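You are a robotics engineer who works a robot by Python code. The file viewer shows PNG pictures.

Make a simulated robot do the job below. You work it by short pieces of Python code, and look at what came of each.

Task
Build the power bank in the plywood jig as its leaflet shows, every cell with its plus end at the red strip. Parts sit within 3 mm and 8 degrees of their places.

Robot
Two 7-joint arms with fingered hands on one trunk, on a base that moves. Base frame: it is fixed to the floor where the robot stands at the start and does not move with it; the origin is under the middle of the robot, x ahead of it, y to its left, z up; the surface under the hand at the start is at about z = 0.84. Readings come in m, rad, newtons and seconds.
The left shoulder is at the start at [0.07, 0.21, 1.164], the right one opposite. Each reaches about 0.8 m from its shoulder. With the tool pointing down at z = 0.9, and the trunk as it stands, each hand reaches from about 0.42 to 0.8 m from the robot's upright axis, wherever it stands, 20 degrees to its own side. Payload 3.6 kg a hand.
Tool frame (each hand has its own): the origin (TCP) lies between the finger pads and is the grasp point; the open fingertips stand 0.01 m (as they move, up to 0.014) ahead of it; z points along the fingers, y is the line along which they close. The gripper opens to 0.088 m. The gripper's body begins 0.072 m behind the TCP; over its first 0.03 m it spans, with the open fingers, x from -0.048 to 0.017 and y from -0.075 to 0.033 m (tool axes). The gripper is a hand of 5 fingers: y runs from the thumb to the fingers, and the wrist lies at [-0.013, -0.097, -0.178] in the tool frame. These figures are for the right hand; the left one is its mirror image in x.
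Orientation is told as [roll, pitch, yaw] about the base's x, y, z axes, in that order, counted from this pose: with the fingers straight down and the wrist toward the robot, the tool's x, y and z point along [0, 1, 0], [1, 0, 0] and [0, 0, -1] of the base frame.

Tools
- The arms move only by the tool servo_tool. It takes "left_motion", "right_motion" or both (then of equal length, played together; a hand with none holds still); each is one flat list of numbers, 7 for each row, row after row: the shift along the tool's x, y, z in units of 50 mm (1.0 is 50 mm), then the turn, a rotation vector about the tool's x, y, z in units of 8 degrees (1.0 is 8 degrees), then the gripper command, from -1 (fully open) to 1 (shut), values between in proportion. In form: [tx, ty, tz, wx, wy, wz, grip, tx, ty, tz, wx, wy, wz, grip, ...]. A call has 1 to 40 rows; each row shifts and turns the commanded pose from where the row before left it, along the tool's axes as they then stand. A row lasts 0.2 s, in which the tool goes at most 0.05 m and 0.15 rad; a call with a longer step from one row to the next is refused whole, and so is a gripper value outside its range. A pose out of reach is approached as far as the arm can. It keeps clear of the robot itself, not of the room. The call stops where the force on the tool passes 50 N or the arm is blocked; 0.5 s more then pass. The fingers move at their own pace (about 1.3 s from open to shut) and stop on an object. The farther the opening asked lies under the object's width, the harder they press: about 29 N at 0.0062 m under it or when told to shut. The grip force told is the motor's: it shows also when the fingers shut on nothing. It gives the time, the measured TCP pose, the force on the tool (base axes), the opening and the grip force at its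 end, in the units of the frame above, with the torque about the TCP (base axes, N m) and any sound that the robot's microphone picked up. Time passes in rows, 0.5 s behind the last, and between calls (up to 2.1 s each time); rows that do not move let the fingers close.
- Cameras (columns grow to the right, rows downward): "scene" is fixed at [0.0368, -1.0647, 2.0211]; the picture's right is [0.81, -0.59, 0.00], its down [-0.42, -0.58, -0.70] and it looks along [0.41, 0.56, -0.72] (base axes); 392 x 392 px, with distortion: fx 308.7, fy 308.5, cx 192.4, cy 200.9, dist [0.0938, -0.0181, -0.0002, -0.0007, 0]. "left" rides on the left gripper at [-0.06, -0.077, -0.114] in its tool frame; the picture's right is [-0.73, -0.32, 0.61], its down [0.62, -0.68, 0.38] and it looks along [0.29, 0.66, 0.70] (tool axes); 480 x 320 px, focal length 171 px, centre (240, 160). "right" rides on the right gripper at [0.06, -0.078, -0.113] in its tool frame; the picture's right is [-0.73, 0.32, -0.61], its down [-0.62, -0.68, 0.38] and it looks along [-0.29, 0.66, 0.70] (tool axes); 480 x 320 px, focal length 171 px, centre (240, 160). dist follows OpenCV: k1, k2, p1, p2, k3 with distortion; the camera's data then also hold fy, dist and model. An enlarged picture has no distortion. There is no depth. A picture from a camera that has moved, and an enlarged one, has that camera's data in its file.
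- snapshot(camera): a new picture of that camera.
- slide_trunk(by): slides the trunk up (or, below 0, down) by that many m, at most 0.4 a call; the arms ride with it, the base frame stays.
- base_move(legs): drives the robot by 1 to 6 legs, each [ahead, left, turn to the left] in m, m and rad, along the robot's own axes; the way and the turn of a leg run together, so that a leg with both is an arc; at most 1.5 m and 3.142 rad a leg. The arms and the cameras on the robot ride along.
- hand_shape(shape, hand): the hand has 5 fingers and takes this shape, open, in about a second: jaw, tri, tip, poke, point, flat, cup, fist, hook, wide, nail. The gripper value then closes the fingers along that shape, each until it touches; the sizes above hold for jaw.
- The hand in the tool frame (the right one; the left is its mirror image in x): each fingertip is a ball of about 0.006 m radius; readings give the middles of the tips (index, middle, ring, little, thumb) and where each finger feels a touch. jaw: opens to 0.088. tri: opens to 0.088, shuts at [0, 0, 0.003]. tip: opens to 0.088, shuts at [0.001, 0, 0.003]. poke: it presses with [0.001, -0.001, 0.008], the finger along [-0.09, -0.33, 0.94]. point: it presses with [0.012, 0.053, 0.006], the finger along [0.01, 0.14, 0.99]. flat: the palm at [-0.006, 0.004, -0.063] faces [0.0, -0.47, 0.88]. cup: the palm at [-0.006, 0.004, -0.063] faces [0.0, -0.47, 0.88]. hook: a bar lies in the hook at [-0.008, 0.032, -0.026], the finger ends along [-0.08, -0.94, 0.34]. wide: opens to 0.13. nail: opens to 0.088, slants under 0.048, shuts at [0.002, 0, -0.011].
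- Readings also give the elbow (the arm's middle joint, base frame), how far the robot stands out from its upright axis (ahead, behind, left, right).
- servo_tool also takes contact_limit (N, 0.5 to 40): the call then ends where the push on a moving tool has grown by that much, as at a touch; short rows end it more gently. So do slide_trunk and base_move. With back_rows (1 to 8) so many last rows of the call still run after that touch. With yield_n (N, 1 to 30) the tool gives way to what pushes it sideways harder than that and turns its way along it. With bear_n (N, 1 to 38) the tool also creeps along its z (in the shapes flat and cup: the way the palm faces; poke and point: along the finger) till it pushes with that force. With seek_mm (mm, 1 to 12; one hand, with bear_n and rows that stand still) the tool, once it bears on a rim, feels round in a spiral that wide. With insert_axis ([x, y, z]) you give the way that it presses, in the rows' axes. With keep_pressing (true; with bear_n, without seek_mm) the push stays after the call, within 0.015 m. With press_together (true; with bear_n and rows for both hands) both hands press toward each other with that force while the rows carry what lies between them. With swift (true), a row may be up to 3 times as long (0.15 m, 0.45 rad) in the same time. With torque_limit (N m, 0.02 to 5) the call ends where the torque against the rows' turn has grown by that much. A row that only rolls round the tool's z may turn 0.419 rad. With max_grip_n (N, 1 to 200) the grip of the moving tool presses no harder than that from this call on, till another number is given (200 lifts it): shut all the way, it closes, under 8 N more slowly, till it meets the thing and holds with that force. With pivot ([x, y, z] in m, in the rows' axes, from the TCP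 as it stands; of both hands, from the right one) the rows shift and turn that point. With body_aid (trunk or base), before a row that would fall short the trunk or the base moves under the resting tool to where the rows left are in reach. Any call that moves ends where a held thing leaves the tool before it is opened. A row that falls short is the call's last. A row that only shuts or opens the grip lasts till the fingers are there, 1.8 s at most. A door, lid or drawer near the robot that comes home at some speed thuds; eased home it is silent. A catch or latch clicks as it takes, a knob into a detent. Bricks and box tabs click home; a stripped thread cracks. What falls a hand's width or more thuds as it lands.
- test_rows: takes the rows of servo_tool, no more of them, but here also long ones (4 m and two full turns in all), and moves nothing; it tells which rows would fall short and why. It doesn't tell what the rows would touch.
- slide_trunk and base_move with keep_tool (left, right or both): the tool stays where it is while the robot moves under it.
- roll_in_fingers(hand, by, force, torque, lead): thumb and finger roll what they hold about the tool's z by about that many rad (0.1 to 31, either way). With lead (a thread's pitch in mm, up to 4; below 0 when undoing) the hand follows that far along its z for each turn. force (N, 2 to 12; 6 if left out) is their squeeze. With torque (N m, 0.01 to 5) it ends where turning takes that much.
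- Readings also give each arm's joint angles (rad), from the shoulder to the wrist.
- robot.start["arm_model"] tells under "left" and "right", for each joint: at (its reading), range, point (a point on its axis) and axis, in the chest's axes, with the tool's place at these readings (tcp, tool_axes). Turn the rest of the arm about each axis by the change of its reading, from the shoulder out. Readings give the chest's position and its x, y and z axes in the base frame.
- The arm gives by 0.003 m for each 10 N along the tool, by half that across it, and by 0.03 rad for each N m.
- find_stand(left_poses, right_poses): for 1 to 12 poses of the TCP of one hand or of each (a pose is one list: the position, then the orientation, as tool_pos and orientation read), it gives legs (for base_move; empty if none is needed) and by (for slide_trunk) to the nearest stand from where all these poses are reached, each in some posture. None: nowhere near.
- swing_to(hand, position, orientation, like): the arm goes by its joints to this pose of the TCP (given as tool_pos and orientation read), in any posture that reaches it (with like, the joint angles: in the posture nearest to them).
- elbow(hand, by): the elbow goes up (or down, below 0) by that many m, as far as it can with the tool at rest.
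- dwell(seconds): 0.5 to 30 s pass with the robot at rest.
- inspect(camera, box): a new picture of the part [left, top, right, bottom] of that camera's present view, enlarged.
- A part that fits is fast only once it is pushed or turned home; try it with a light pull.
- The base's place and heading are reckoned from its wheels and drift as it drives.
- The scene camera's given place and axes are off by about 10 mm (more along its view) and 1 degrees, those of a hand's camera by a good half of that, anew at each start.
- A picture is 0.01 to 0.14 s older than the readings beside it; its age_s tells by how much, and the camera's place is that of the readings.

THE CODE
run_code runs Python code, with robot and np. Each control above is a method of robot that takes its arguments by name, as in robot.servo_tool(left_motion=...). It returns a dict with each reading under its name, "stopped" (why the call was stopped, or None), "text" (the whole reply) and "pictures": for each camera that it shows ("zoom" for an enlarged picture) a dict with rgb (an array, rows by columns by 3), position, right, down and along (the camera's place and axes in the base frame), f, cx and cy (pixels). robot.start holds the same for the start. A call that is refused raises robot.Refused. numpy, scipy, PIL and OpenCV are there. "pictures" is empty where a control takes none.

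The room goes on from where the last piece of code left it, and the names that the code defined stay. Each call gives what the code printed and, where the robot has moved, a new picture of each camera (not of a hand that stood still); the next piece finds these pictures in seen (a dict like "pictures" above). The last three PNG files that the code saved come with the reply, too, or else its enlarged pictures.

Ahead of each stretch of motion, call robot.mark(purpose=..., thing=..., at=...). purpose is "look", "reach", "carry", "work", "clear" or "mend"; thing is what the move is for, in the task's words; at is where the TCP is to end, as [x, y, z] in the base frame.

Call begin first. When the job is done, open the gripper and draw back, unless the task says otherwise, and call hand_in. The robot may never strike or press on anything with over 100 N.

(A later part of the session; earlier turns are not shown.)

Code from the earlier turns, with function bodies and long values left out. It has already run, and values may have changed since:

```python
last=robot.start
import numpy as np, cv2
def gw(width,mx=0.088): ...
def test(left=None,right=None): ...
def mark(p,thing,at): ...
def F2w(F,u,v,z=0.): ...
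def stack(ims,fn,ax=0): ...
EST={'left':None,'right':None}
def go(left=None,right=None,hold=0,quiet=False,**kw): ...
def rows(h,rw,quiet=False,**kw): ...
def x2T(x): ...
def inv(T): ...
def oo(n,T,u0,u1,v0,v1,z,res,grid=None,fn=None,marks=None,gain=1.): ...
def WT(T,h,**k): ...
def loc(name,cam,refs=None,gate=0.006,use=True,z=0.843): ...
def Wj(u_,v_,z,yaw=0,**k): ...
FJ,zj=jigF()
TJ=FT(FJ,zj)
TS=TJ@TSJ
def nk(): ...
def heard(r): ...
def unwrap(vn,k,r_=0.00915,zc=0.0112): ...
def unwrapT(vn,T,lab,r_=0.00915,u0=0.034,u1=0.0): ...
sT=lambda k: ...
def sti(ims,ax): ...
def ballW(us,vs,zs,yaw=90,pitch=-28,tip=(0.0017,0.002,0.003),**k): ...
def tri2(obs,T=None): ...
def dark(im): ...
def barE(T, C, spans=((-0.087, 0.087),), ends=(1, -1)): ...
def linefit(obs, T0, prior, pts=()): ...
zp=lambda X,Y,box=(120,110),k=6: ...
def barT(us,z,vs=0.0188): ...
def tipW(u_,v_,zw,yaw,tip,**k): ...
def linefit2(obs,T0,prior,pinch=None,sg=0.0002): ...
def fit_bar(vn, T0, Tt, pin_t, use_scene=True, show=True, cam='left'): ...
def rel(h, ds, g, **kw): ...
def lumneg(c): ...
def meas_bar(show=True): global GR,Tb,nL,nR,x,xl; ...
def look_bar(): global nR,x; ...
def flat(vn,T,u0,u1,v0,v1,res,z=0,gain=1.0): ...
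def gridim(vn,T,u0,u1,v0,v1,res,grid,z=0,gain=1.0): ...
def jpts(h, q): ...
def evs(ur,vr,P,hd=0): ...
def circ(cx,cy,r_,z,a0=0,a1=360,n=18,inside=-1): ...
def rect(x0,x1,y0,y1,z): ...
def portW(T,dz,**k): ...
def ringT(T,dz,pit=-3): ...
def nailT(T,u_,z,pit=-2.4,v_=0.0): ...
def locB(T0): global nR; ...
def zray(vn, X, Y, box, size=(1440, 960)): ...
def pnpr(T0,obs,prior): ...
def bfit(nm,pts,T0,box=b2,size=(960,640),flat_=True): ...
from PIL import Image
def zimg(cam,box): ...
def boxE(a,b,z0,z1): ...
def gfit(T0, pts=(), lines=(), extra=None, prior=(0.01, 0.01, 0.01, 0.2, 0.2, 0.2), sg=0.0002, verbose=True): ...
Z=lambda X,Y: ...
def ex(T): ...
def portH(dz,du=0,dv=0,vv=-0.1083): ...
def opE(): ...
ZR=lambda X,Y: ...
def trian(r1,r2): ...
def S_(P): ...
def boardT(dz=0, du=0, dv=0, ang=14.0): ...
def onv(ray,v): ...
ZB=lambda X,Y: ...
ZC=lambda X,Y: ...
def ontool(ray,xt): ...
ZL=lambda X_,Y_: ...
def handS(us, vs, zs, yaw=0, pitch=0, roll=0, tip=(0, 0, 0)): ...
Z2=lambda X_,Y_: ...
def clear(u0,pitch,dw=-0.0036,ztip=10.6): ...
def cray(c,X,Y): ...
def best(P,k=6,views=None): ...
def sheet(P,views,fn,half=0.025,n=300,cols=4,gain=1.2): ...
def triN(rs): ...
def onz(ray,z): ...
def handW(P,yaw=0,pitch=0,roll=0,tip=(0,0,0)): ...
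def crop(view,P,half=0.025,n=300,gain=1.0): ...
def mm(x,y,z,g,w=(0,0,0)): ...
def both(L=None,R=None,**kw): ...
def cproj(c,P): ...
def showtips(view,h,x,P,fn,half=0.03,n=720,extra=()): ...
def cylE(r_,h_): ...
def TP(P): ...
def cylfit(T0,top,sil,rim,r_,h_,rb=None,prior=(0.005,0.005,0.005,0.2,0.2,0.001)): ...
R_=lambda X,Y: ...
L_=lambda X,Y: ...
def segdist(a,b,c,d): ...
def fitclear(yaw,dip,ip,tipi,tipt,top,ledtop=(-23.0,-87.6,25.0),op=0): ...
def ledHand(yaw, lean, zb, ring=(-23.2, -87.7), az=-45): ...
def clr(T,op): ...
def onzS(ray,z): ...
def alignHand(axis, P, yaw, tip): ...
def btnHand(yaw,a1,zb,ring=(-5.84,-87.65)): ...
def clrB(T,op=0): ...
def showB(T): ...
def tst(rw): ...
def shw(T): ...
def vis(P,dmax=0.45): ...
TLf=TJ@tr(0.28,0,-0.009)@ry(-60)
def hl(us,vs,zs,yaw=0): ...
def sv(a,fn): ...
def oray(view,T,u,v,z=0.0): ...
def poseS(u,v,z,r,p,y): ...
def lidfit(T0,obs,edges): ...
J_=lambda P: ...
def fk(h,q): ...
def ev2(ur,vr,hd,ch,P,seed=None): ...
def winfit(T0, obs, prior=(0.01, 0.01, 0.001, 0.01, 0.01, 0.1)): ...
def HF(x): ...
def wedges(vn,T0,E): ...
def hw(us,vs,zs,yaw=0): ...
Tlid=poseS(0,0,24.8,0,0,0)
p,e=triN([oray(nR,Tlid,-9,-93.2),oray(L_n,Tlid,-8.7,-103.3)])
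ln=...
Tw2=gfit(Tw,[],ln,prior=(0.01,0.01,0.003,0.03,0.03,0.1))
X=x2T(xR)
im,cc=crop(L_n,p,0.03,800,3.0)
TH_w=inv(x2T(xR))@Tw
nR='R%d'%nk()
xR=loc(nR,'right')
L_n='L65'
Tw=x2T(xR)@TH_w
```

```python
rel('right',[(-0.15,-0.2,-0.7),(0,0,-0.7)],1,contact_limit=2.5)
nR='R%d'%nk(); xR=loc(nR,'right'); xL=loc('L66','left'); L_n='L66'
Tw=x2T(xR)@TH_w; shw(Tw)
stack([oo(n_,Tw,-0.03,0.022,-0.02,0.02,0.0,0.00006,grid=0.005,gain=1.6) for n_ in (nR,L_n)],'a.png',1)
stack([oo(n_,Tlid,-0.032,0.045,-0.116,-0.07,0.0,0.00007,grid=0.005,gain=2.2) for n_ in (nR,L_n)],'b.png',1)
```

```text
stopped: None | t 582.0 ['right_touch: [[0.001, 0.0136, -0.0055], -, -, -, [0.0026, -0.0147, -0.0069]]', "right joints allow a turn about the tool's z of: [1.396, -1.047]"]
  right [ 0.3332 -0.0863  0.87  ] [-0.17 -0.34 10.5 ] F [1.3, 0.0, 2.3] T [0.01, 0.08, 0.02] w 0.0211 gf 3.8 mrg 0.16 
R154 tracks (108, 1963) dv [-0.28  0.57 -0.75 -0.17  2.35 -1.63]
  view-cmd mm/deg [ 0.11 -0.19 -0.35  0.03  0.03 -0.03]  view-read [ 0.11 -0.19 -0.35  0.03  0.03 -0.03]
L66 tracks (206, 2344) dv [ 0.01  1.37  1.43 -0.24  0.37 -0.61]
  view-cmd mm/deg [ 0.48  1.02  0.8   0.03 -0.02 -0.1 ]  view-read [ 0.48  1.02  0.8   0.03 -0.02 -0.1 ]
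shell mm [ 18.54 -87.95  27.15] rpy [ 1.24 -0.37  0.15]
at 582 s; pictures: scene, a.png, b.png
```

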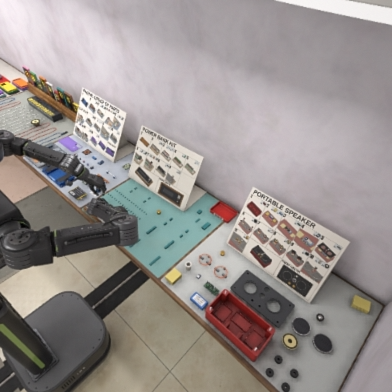

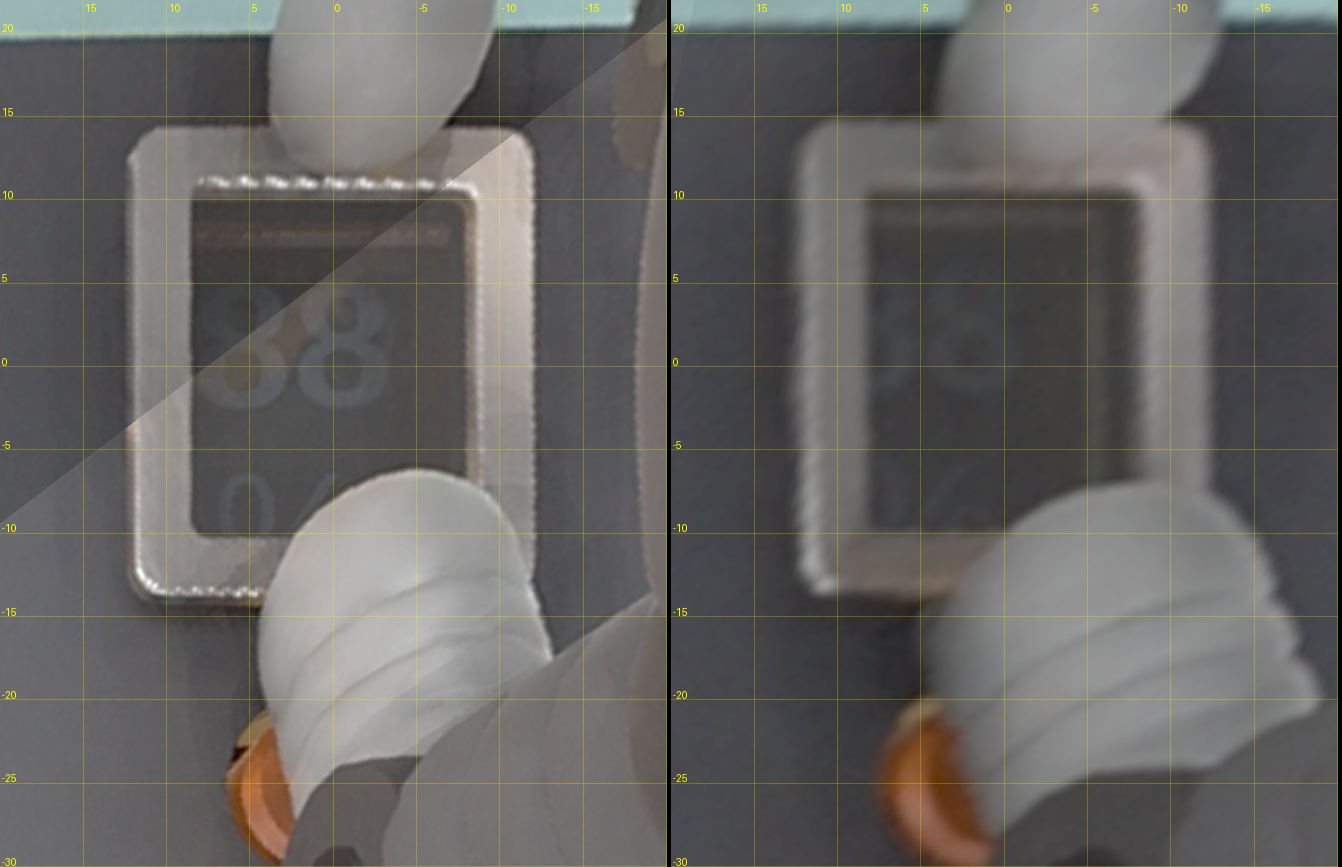

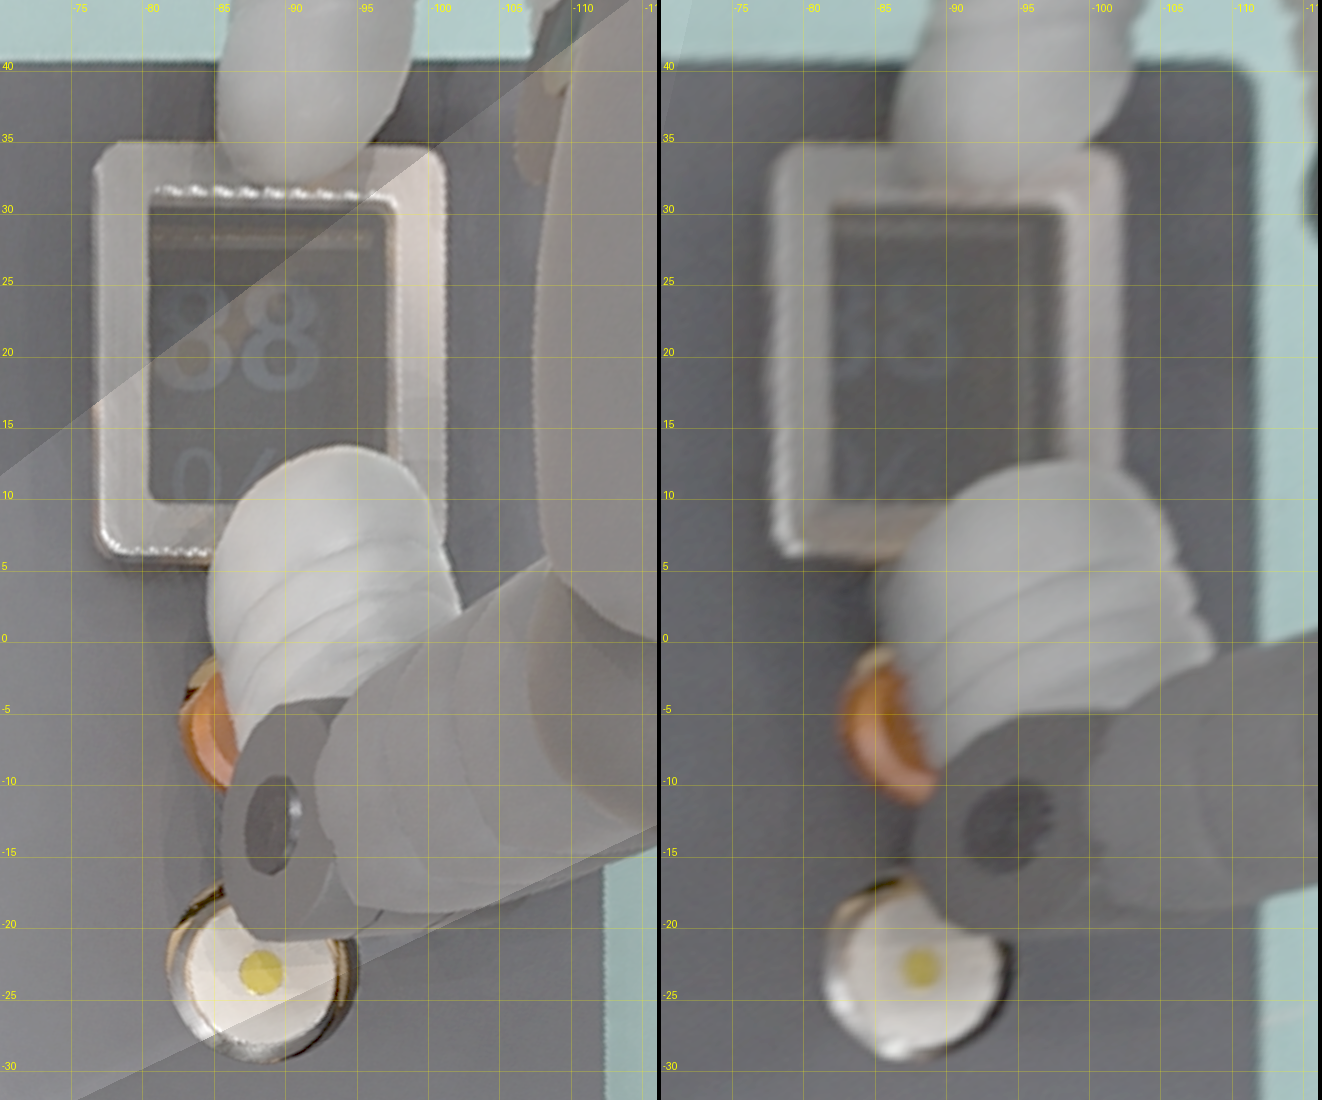

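```python
g0=gw(0.0265)
rows('right',[mm(0,0,-0.3,g0),mm(0,0,0,g0),mm(0,0,0,g0),mm(0,0,-3,g0),mm(0,0,-6,g0)])
nR='R%d'%nk(); xR=loc(nR,'right'); xL=loc('L67','left'); L_n='L67'
print(S_(xR[:3]),last['right_fingertips'])
Tw=poseS(18.7,-88.2,26.0,0,0,0)
stack([oo(n_,Tw,-0.03,0.022,-0.02,0.02,0.0,0.00006,grid=0.005,gain=1.6) for n_ in (nR,L_n)],'a.png',1)
cLf=showtips(L_n,'left',xL,Tw[:3,3],'c.png',0.035,800)
cR=showtips(nR,'right',xR,Tw[:3,3],'b.png',0.035,800)
```

```text
stopped: None | t 584.1 ["right joints allow a turn about the tool's z of: [1.396, -1.047]"]
  right [ 0.3327 -0.0869  0.8773] [-0.17 -0.34 10.5 ] F [0.4, 0.8, 0.7] T [0.02, 0.05, 0.0] w 0.0275 gf 0.0 mrg 0.15 
R155 tracks (113, 2180) dv [ 0.44 -0.81  0.14  2.16  2.16  0.28]
  view-cmd mm/deg [ 0.44  0.91 -0.58  0.02  0.04 -0.05]  view-read [ 0.44  0.91 -0.58  0.02  0.04 -0.05]
L67 tracks (172, 2404) dv [ 0.    1.4   1.35 -0.11  0.28 -0.65]
  view-cmd mm/deg [ 0.37  0.97  0.83  0.04 -0.02 -0.1 ]  view-read [ 0.37  0.97  0.83  0.04 -0.02 -0.1 ]
[ 18.54 -90.21  29.15] [[0.0019, 0.0202, -0.0108], [-0.007, -0.0031, -0.0409], [-0.0207, -0.0059, -0.0475], [-0.0318, -0.005, -0.0551], [0.0008, -0.0198, -0.0122]]
at 584 s; pictures: scene, right, a.png, c.png, b.png
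```

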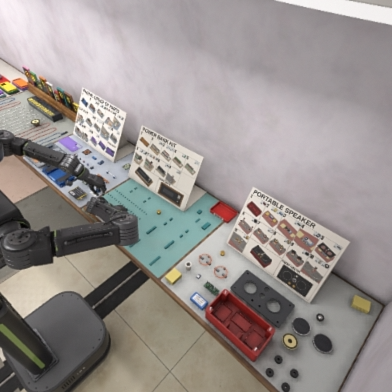

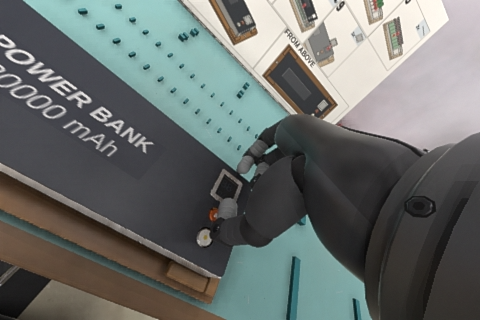

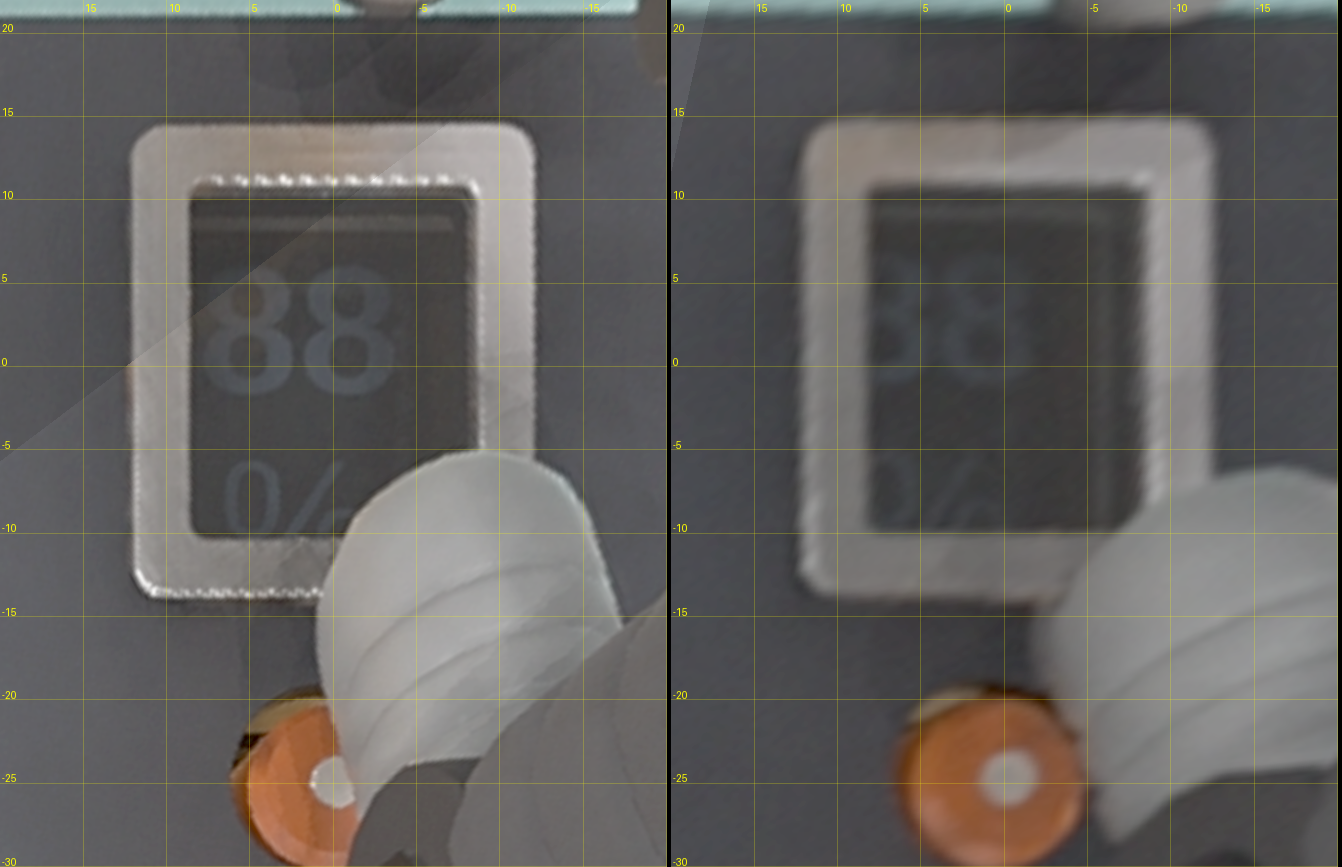

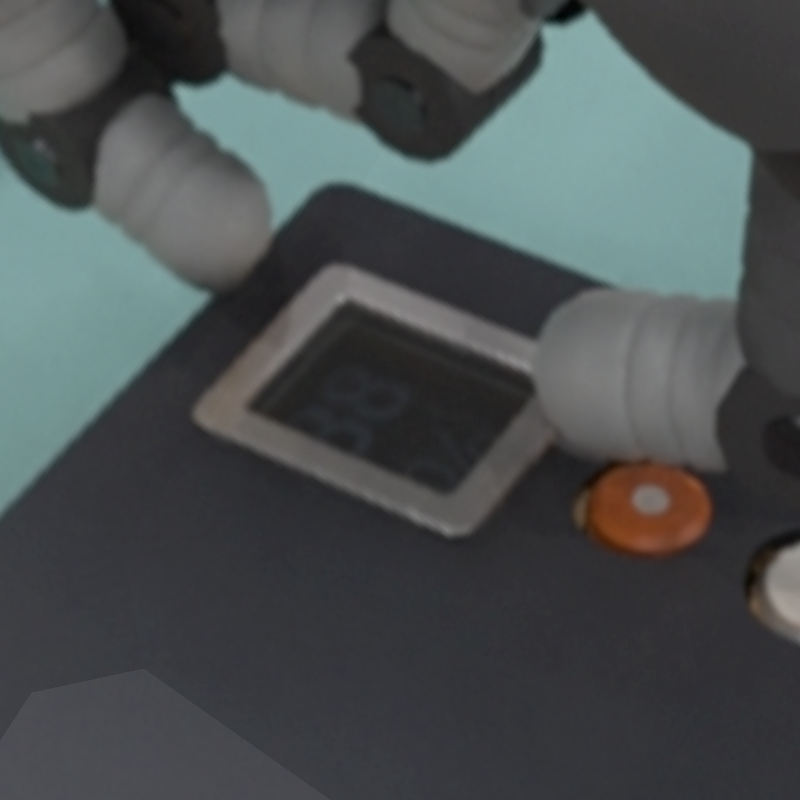

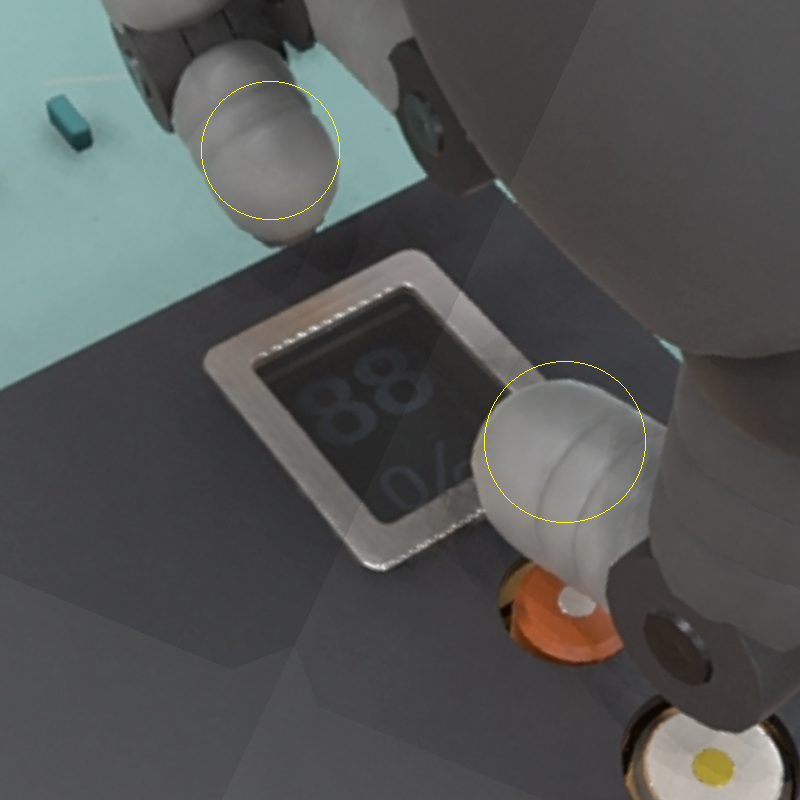

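```python
mark('work','window',(TS@np.array([0.0193,-0.0898,0.0225,1]))[:3])
EST['right']=xR.copy()
g0=gw(0.016)
go(right=[WT(handS(0.0190,-0.0897,0.0275,0,3),'right',g=g0,v=0.001,b=0.0005),WT(handS(0.0190,-0.0897,0.024,0,3),'right',g=g0,v=0.002)],contact_limit=3)
r=rows('right',[mm(0,0,0,g0)]*7,bear_n=7)
nR='R%d'%nk(); xR=loc(nR,'right'); xL=loc('L68','left'); L_n='L68'
print(S_(xR[:3]),last['right_fingertips'])
cLf=showtips(L_n,'left',xL,Tw[:3,3],'c.png',0.035,800)
cR=showtips(nR,'right',xR,Tw[:3,3],'b.png',0.035,800)
```

```text
stopped: None | t 585.8 ["right joints allow a turn about the tool's z of: [1.396, -0.873]"]
  right [ 0.3342 -0.0858  0.8728] [ 0.11  2.86 10.1 ] F [0.3, -0.4, -0.3] T [-0.01, -0.03, 0.01] w 0.0178 gf 0.1 mrg 0.19 
  err mm/deg right [ 0.69 -0.36  1.24  0.11 -0.14 -0.37]
   >>> HEARD 587.9 ['heard: snap']
stopped: None | t 587.9 ['right_mean force: [1.91, 0.18, 5.45]', 'right_touch: [[0.0051, 0.0118, -0.0057], -, -, -, -]', 'heard: snap', "right joints allow a turn about the tool's z of: [1.222, -0.873]"]
  right [ 0.333  -0.086   0.8697] [ 0.29  2.52 10.1 ] F [-0.3, -0.3, 8.3] T [0.06, -0.08, 0.03] w 0.0168 gf 0.1 mrg 0.20 
R156 tracks (105, 2115) dv [ 1.24  1.56 -1.9   0.63  2.04 -0.09]
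  view-cmd mm/deg [ 1.35  0.84  0.87 -0.06  0.21 -0.  ]  view-read [ 1.35  0.84  0.87 -0.06  0.21 -0.  ]
L68 tracks (174, 2571) dv [-0.08  1.38  1.39 -0.14  0.21 -0.66]
  view-cmd mm/deg [ 0.44  1.05  0.83 -0.06  0.07 -0.15]  view-read [ 0.44  1.05  0.83 -0.06  0.07 -0.15]
[ 19.87 -89.62  23.02] [[0.0024, 0.0135, -0.0107], [-0.0069, -0.0028, -0.0402], [-0.0209, -0.0067, -0.0462], [-0.0308, -0.0072, -0.0504], [0.0016, -0.015, -0.0111]]
at 588 s; pictures: scene, right, c.png, b.png
```

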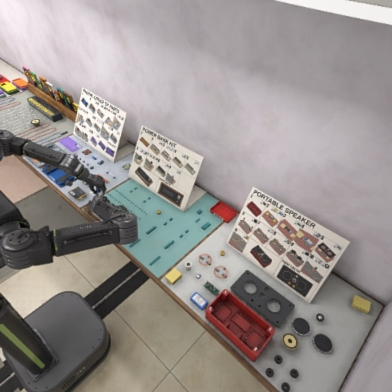

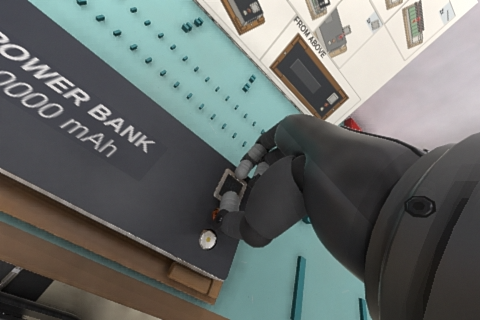

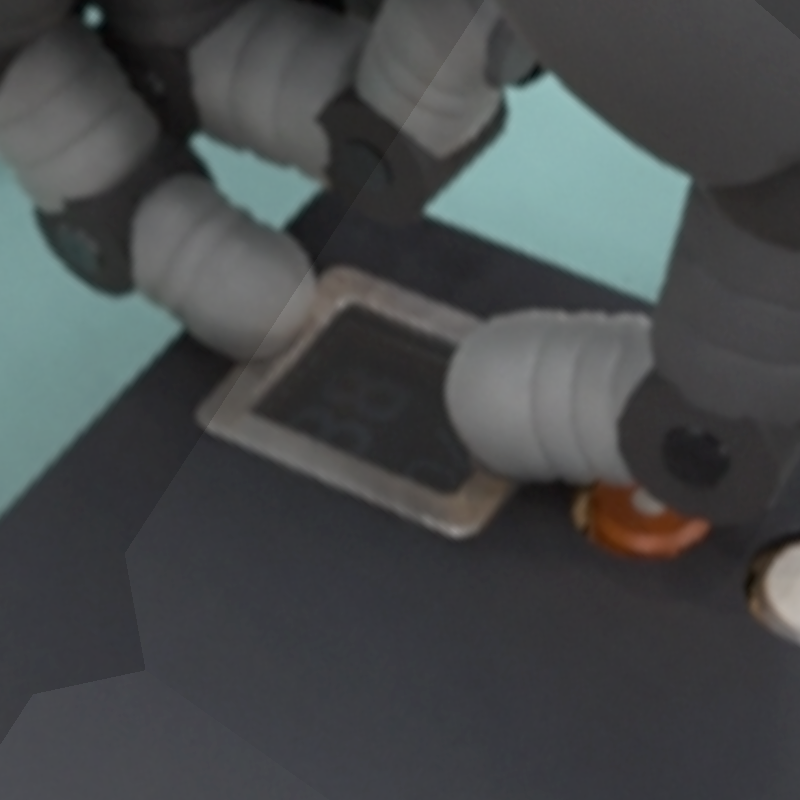

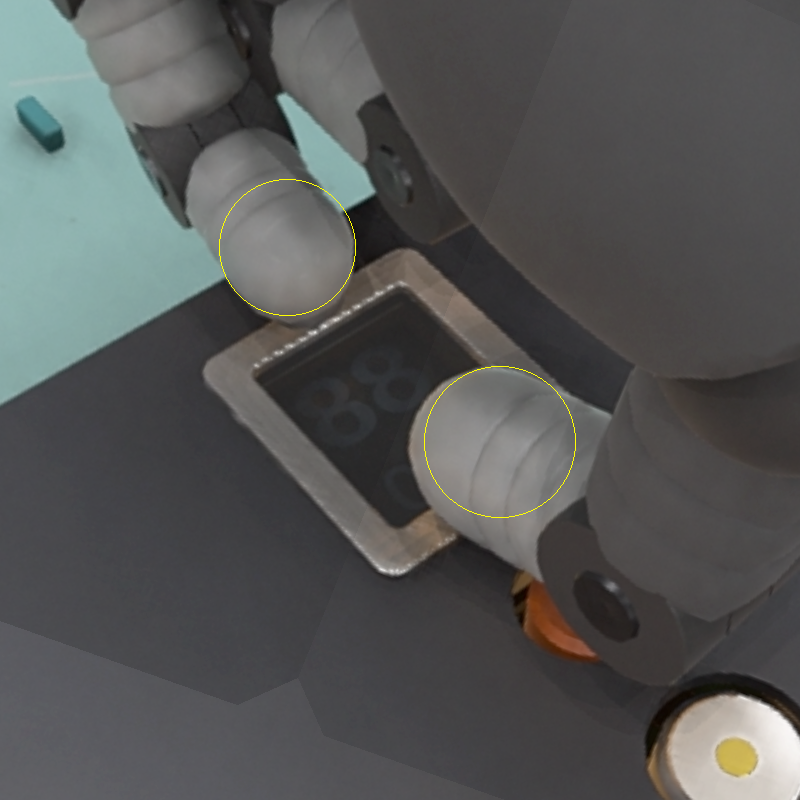

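```python
EST['right']=xR.copy(); EST['left']=xL.copy()
uvR=J_(xR[:3])*1e-3; uvL=J_(xL[:3])*1e-3
QR=[Wj(uvR[0],uvR[1],0.90,0,g=gw(0.018),v=0.012,b=0.012,pitch=2),Wj(0.03,-0.19,0.985,0,g=-1,v=0.03)]
QL=[Wj(0.02,0.13,1.0,-40,g=-1,v=0.015)]
r=test(left=QL,right=QR)
if 'every row is in reach' in str(r):
    mark('clear','power bank',np.r_[F2w(FJ,0.03,-0.19)[:2],0.985])
    go(left=QL,right=QR,hold=3)
    nR='R%d'%nk(); xR=loc(nR,'right'); xL=loc('L69','left'); L_n='L69'
    stack([oo(n_,Tlid,-0.065,0.06,-0.135,0.135,0.0,0.0002,grid=0.01,gain=1.5) for n_ in (nR,L_n)],'a.png',0)
    cR=showtips(nR,'right',xR,(TS@np.array([0,-0.09,0.018,1]))[:3],'b.png',0.06,900)
```

```text
rows 9 every row is in reach
left fingertips at the last pose, as now bent (base frame): [[0.3, 0.137, 0.997], [0.291, 0.151, 1.04], [0.295, 0.164, 1.046], [0.298, 0.174, 1.051], [0.279, 0.149, 0.998]]
right fingertips at the last pose, as now bent (base frame): [[0.384, -0.16, 0.994], [0.371, -0.172, 1.023], [0.371, -0.187, 1.03], [0.373, -0.197, 1.035], [0.357, -0.167, 0.995]]
stopped: None | t 591.5 ['left_mean force: [0.06, -0.07, 0.08]', 'right_mean force: [-0.21, 0.0, 0.14]', "left joints allow a turn about the tool's z of: [1.92, -2.443]", "right joints allow a turn about the tool's z of: [1.745, -2.618]"]
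  left [0.2971 0.1309 1.0004] [  0.29   0.06 -29.44] F [0.3, 0.3, -0.1] T [0.0, -0.01, -0.01] w 0.0809 gf 0.0 mrg 0.47 
  right [ 0.361  -0.1835  0.9829] [-0.34  0.06 10.44] F [-0.1, 0.1, 0.2] T [0.01, 0.0, -0.01] w 0.0829 gf 0.1 mrg 0.20 
  err mm/deg left [2.46 0.26 0.4  0.29 0.06 0.1 ]
  err mm/deg right [-1.67 -1.25 -2.1  -0.34  0.06 -0.03]
R157 tracks (141, 1762) dv [-0.24  0.39 -0.46  0.87 -0.65 -1.83]
  view-cmd mm/deg [-0.89 -0.92 -2.63 -0.43 -0.14  0.06]  view-read [ 0.77  0.33 -0.53 -0.09 -0.19  0.09]
L69 tracks (237, 2853) dv [-0.35  1.13  0.56 -1.19 -1.43 -2.  ]
  view-cmd mm/deg [ 1.86  0.76  0.58  0.31 -0.08 -0.08]  view-read [-0.6   0.5   0.18  0.03 -0.14 -0.18]
at 596 s; pictures: scene, right, left, a.png, b.png
```

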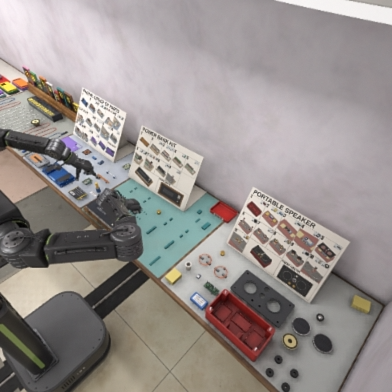

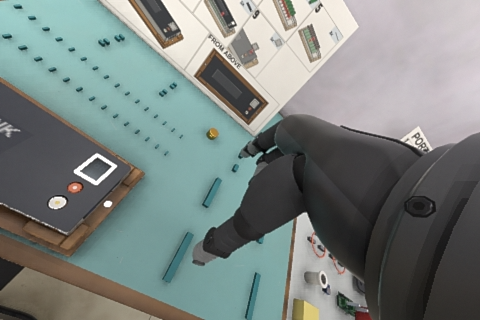

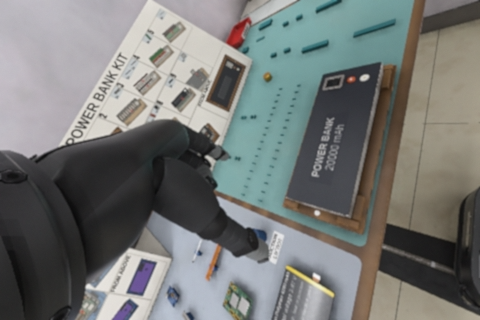

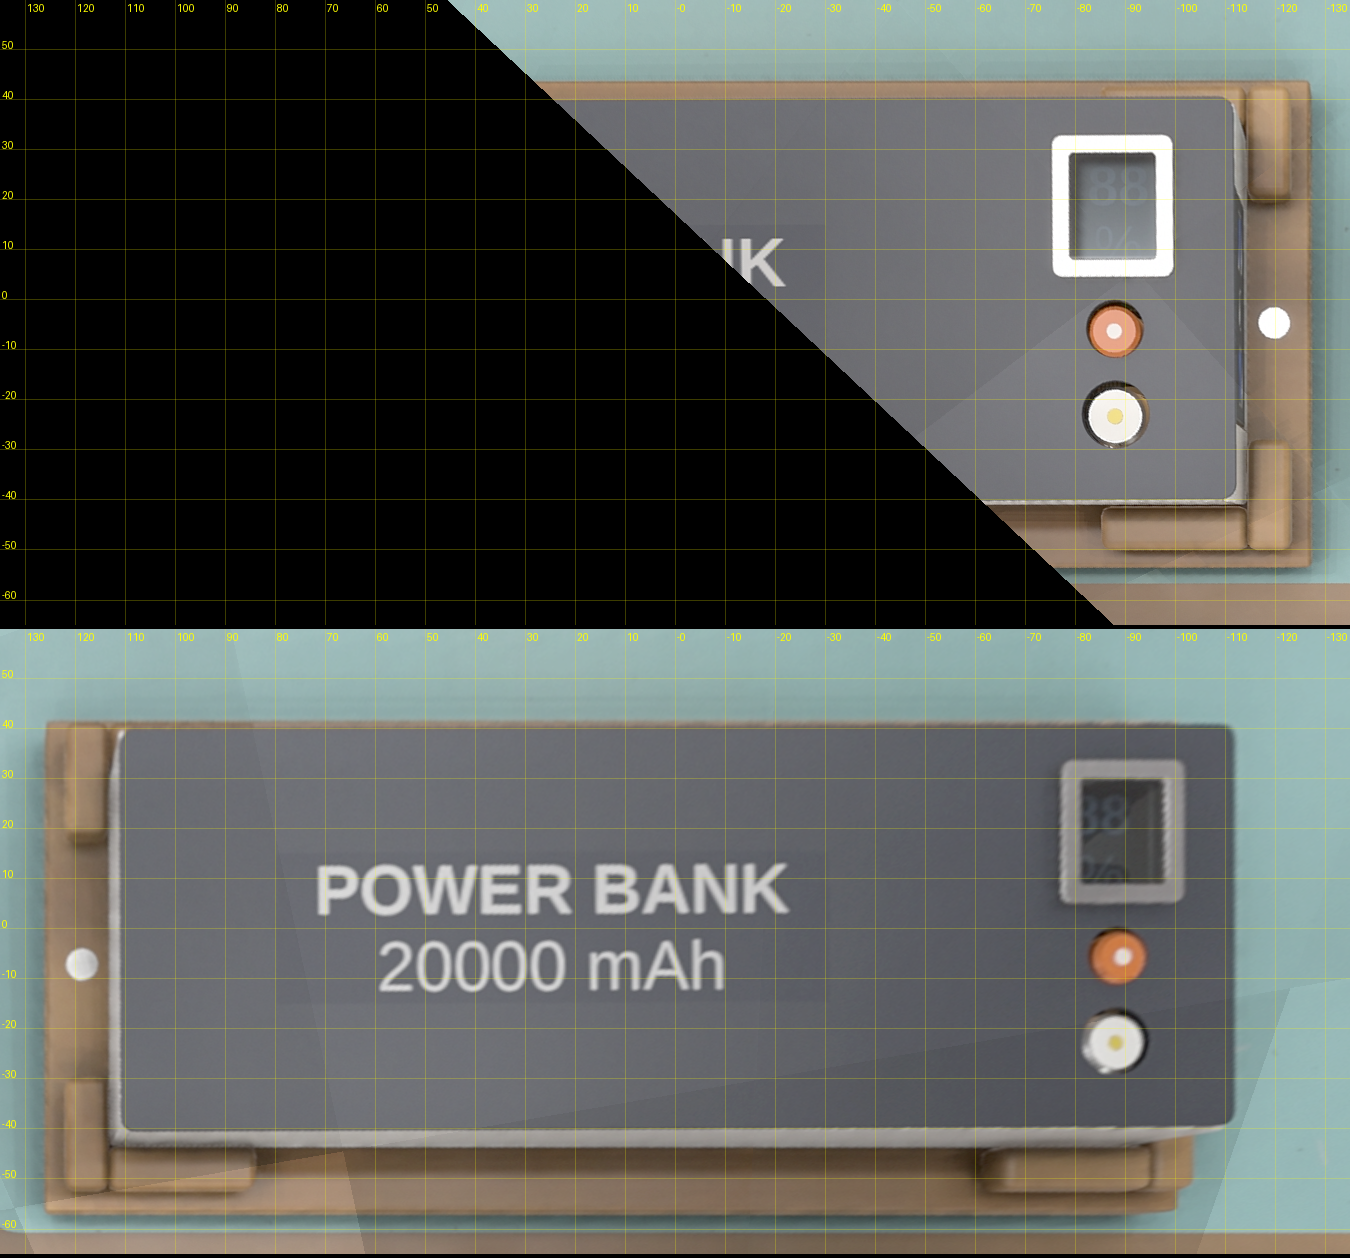

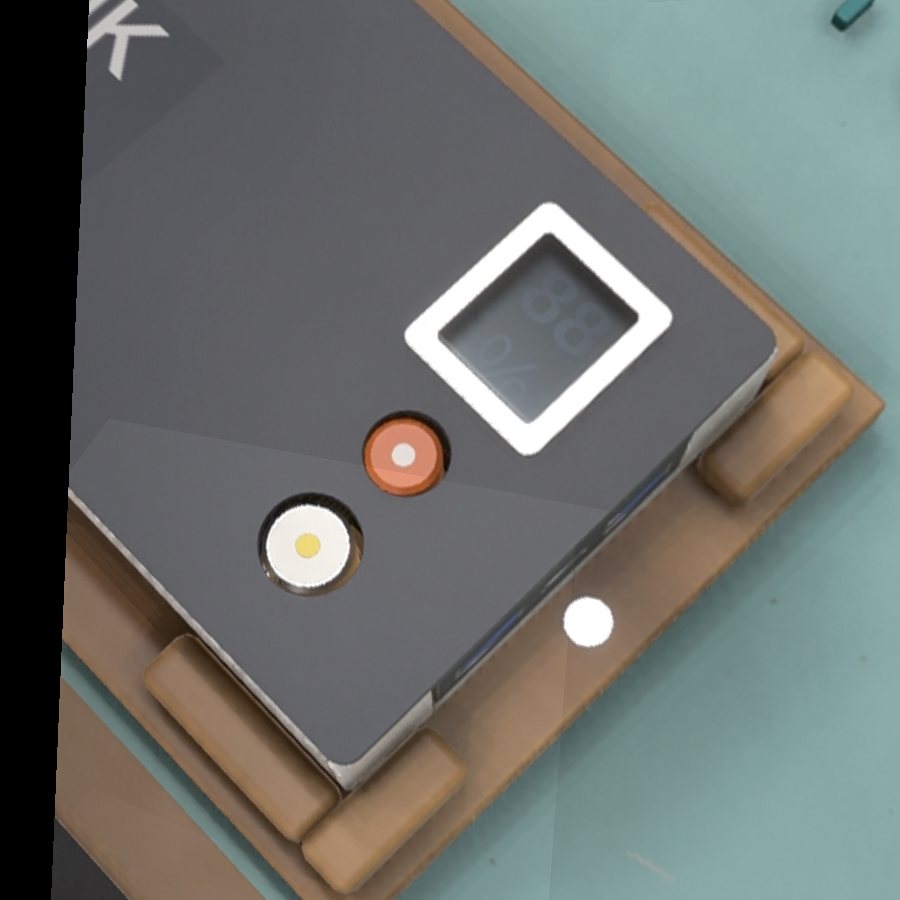

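```python
cands=[]
for n_ in ['R11','R21','R7','R140','R143','L55','L69','R12','R13']:
    im=np.array(oo(n_,TLf,0.0,0.31,-0.27,0.17,0.0,0.002,gain=1.0)); cands.append((float((im.mean(2)>120).mean()),n_))
print(sorted(cands,reverse=True))
sv(oo(sorted(cands,reverse=True)[0][1],TLf,0.0,0.31,-0.27,0.17,0.0,0.0003,gain=1.0),'a.png')
sv(oo('L69',TJ,-0.07,0.45,-0.45,0.15,-0.009,0.0005,gain=1.1),'b.png')
```

```text
[(0.5957478005865102, 'L69'), (0.5787390029325513, 'R7'), (0.5527859237536656, 'L55'), (0.5522873900293255, 'R11'), (0.5411436950146628, 'R140'), (0.5265102639296187, 'R143'), (0.39023460410557187, 'R21'), (0.31284457478005867, 'R12'), (0.23255131964809383, 'R13')]
at 596 s; pictures: a.png, b.png
```

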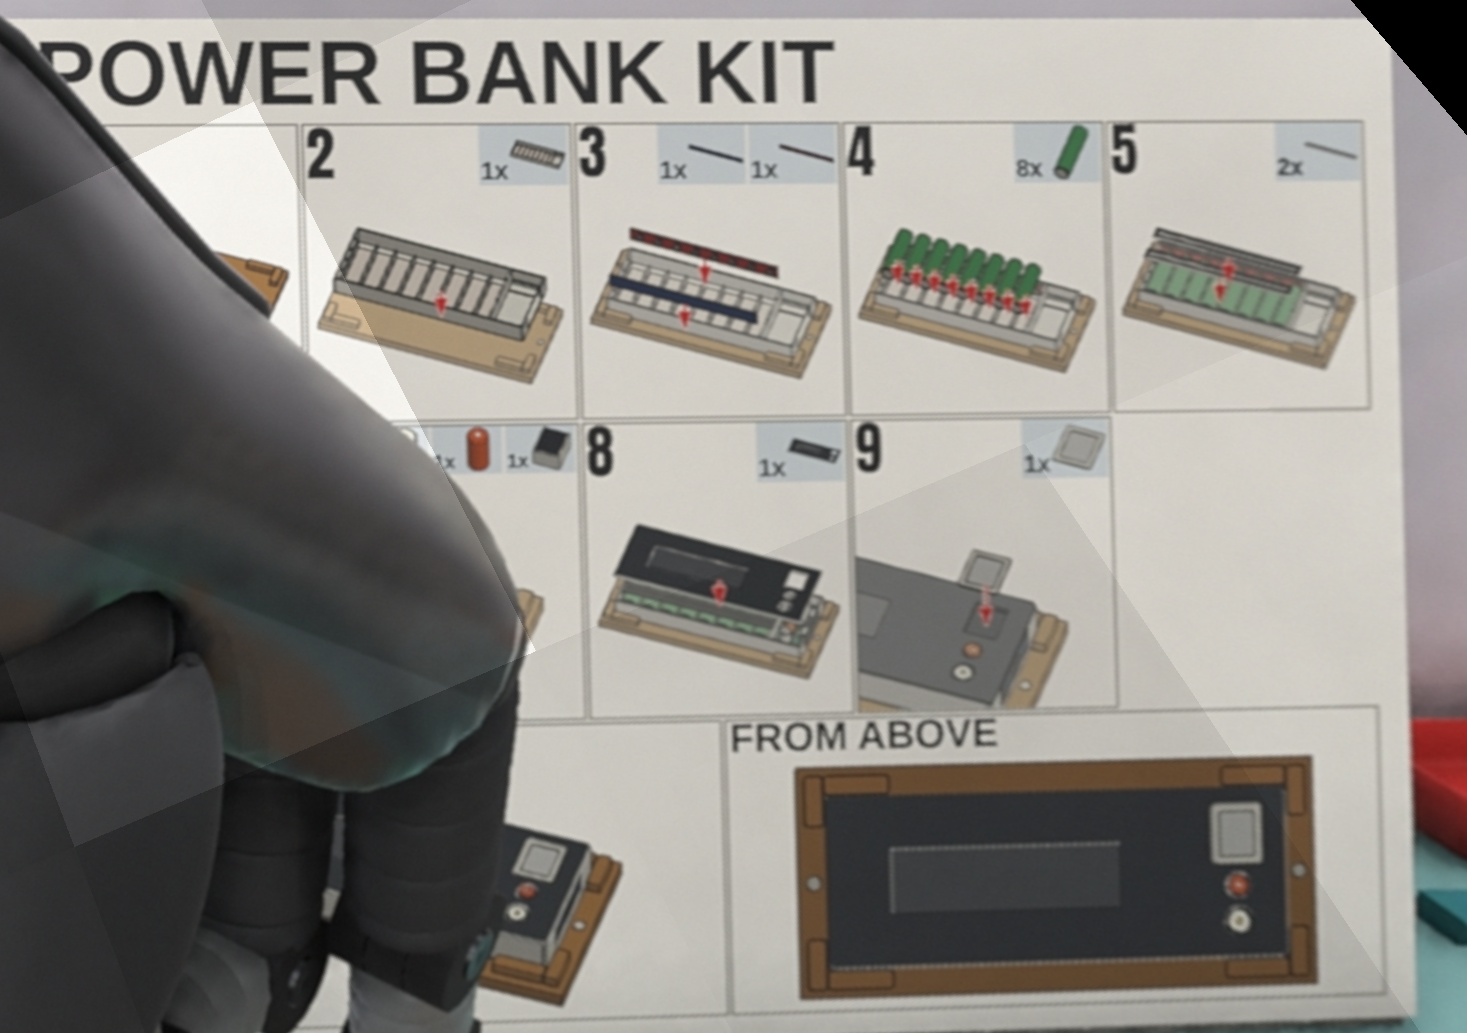

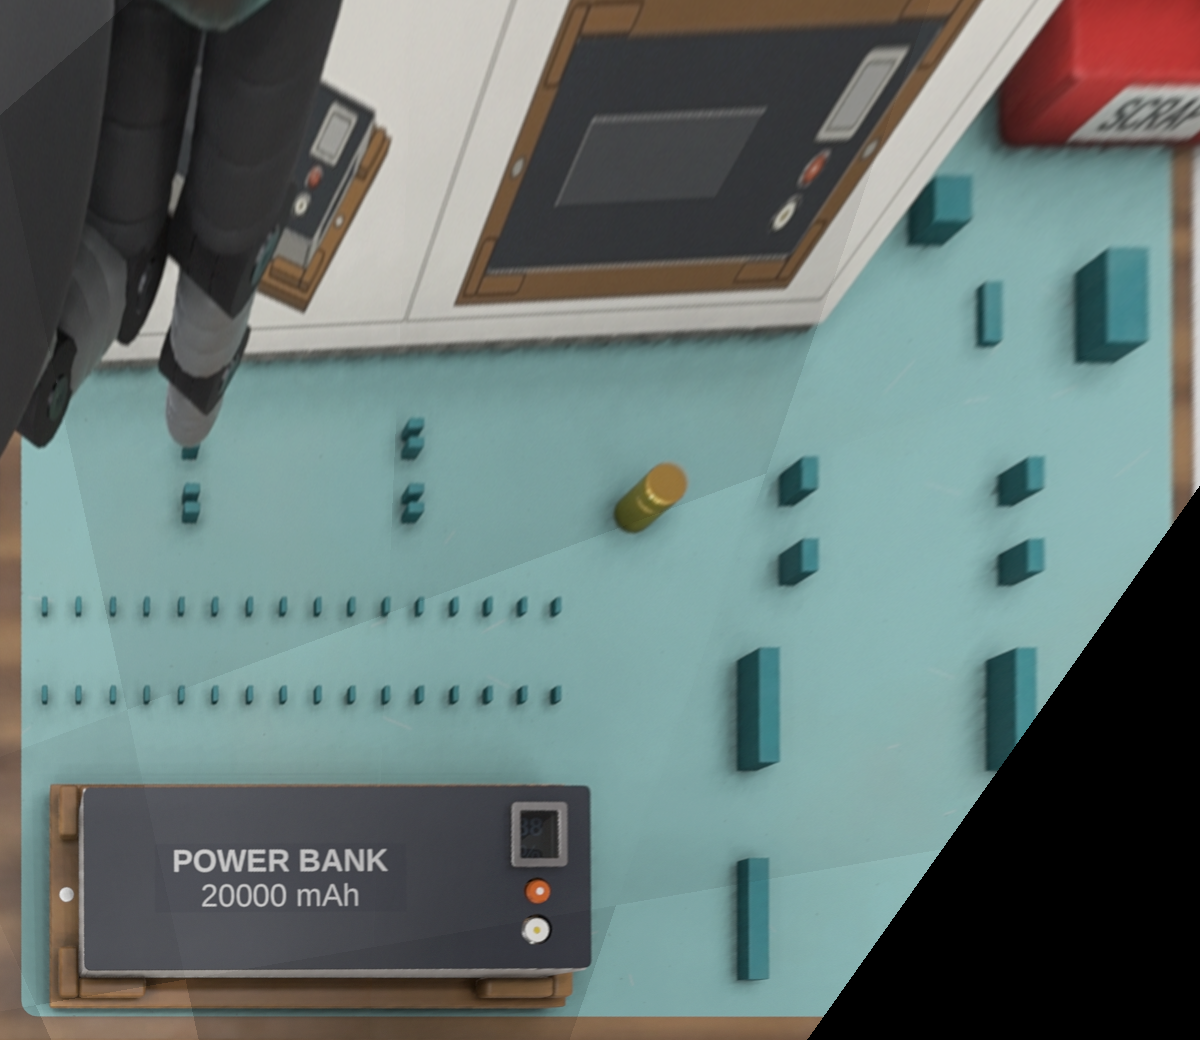

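Request:
hand_in()

```text
Handed in.
```

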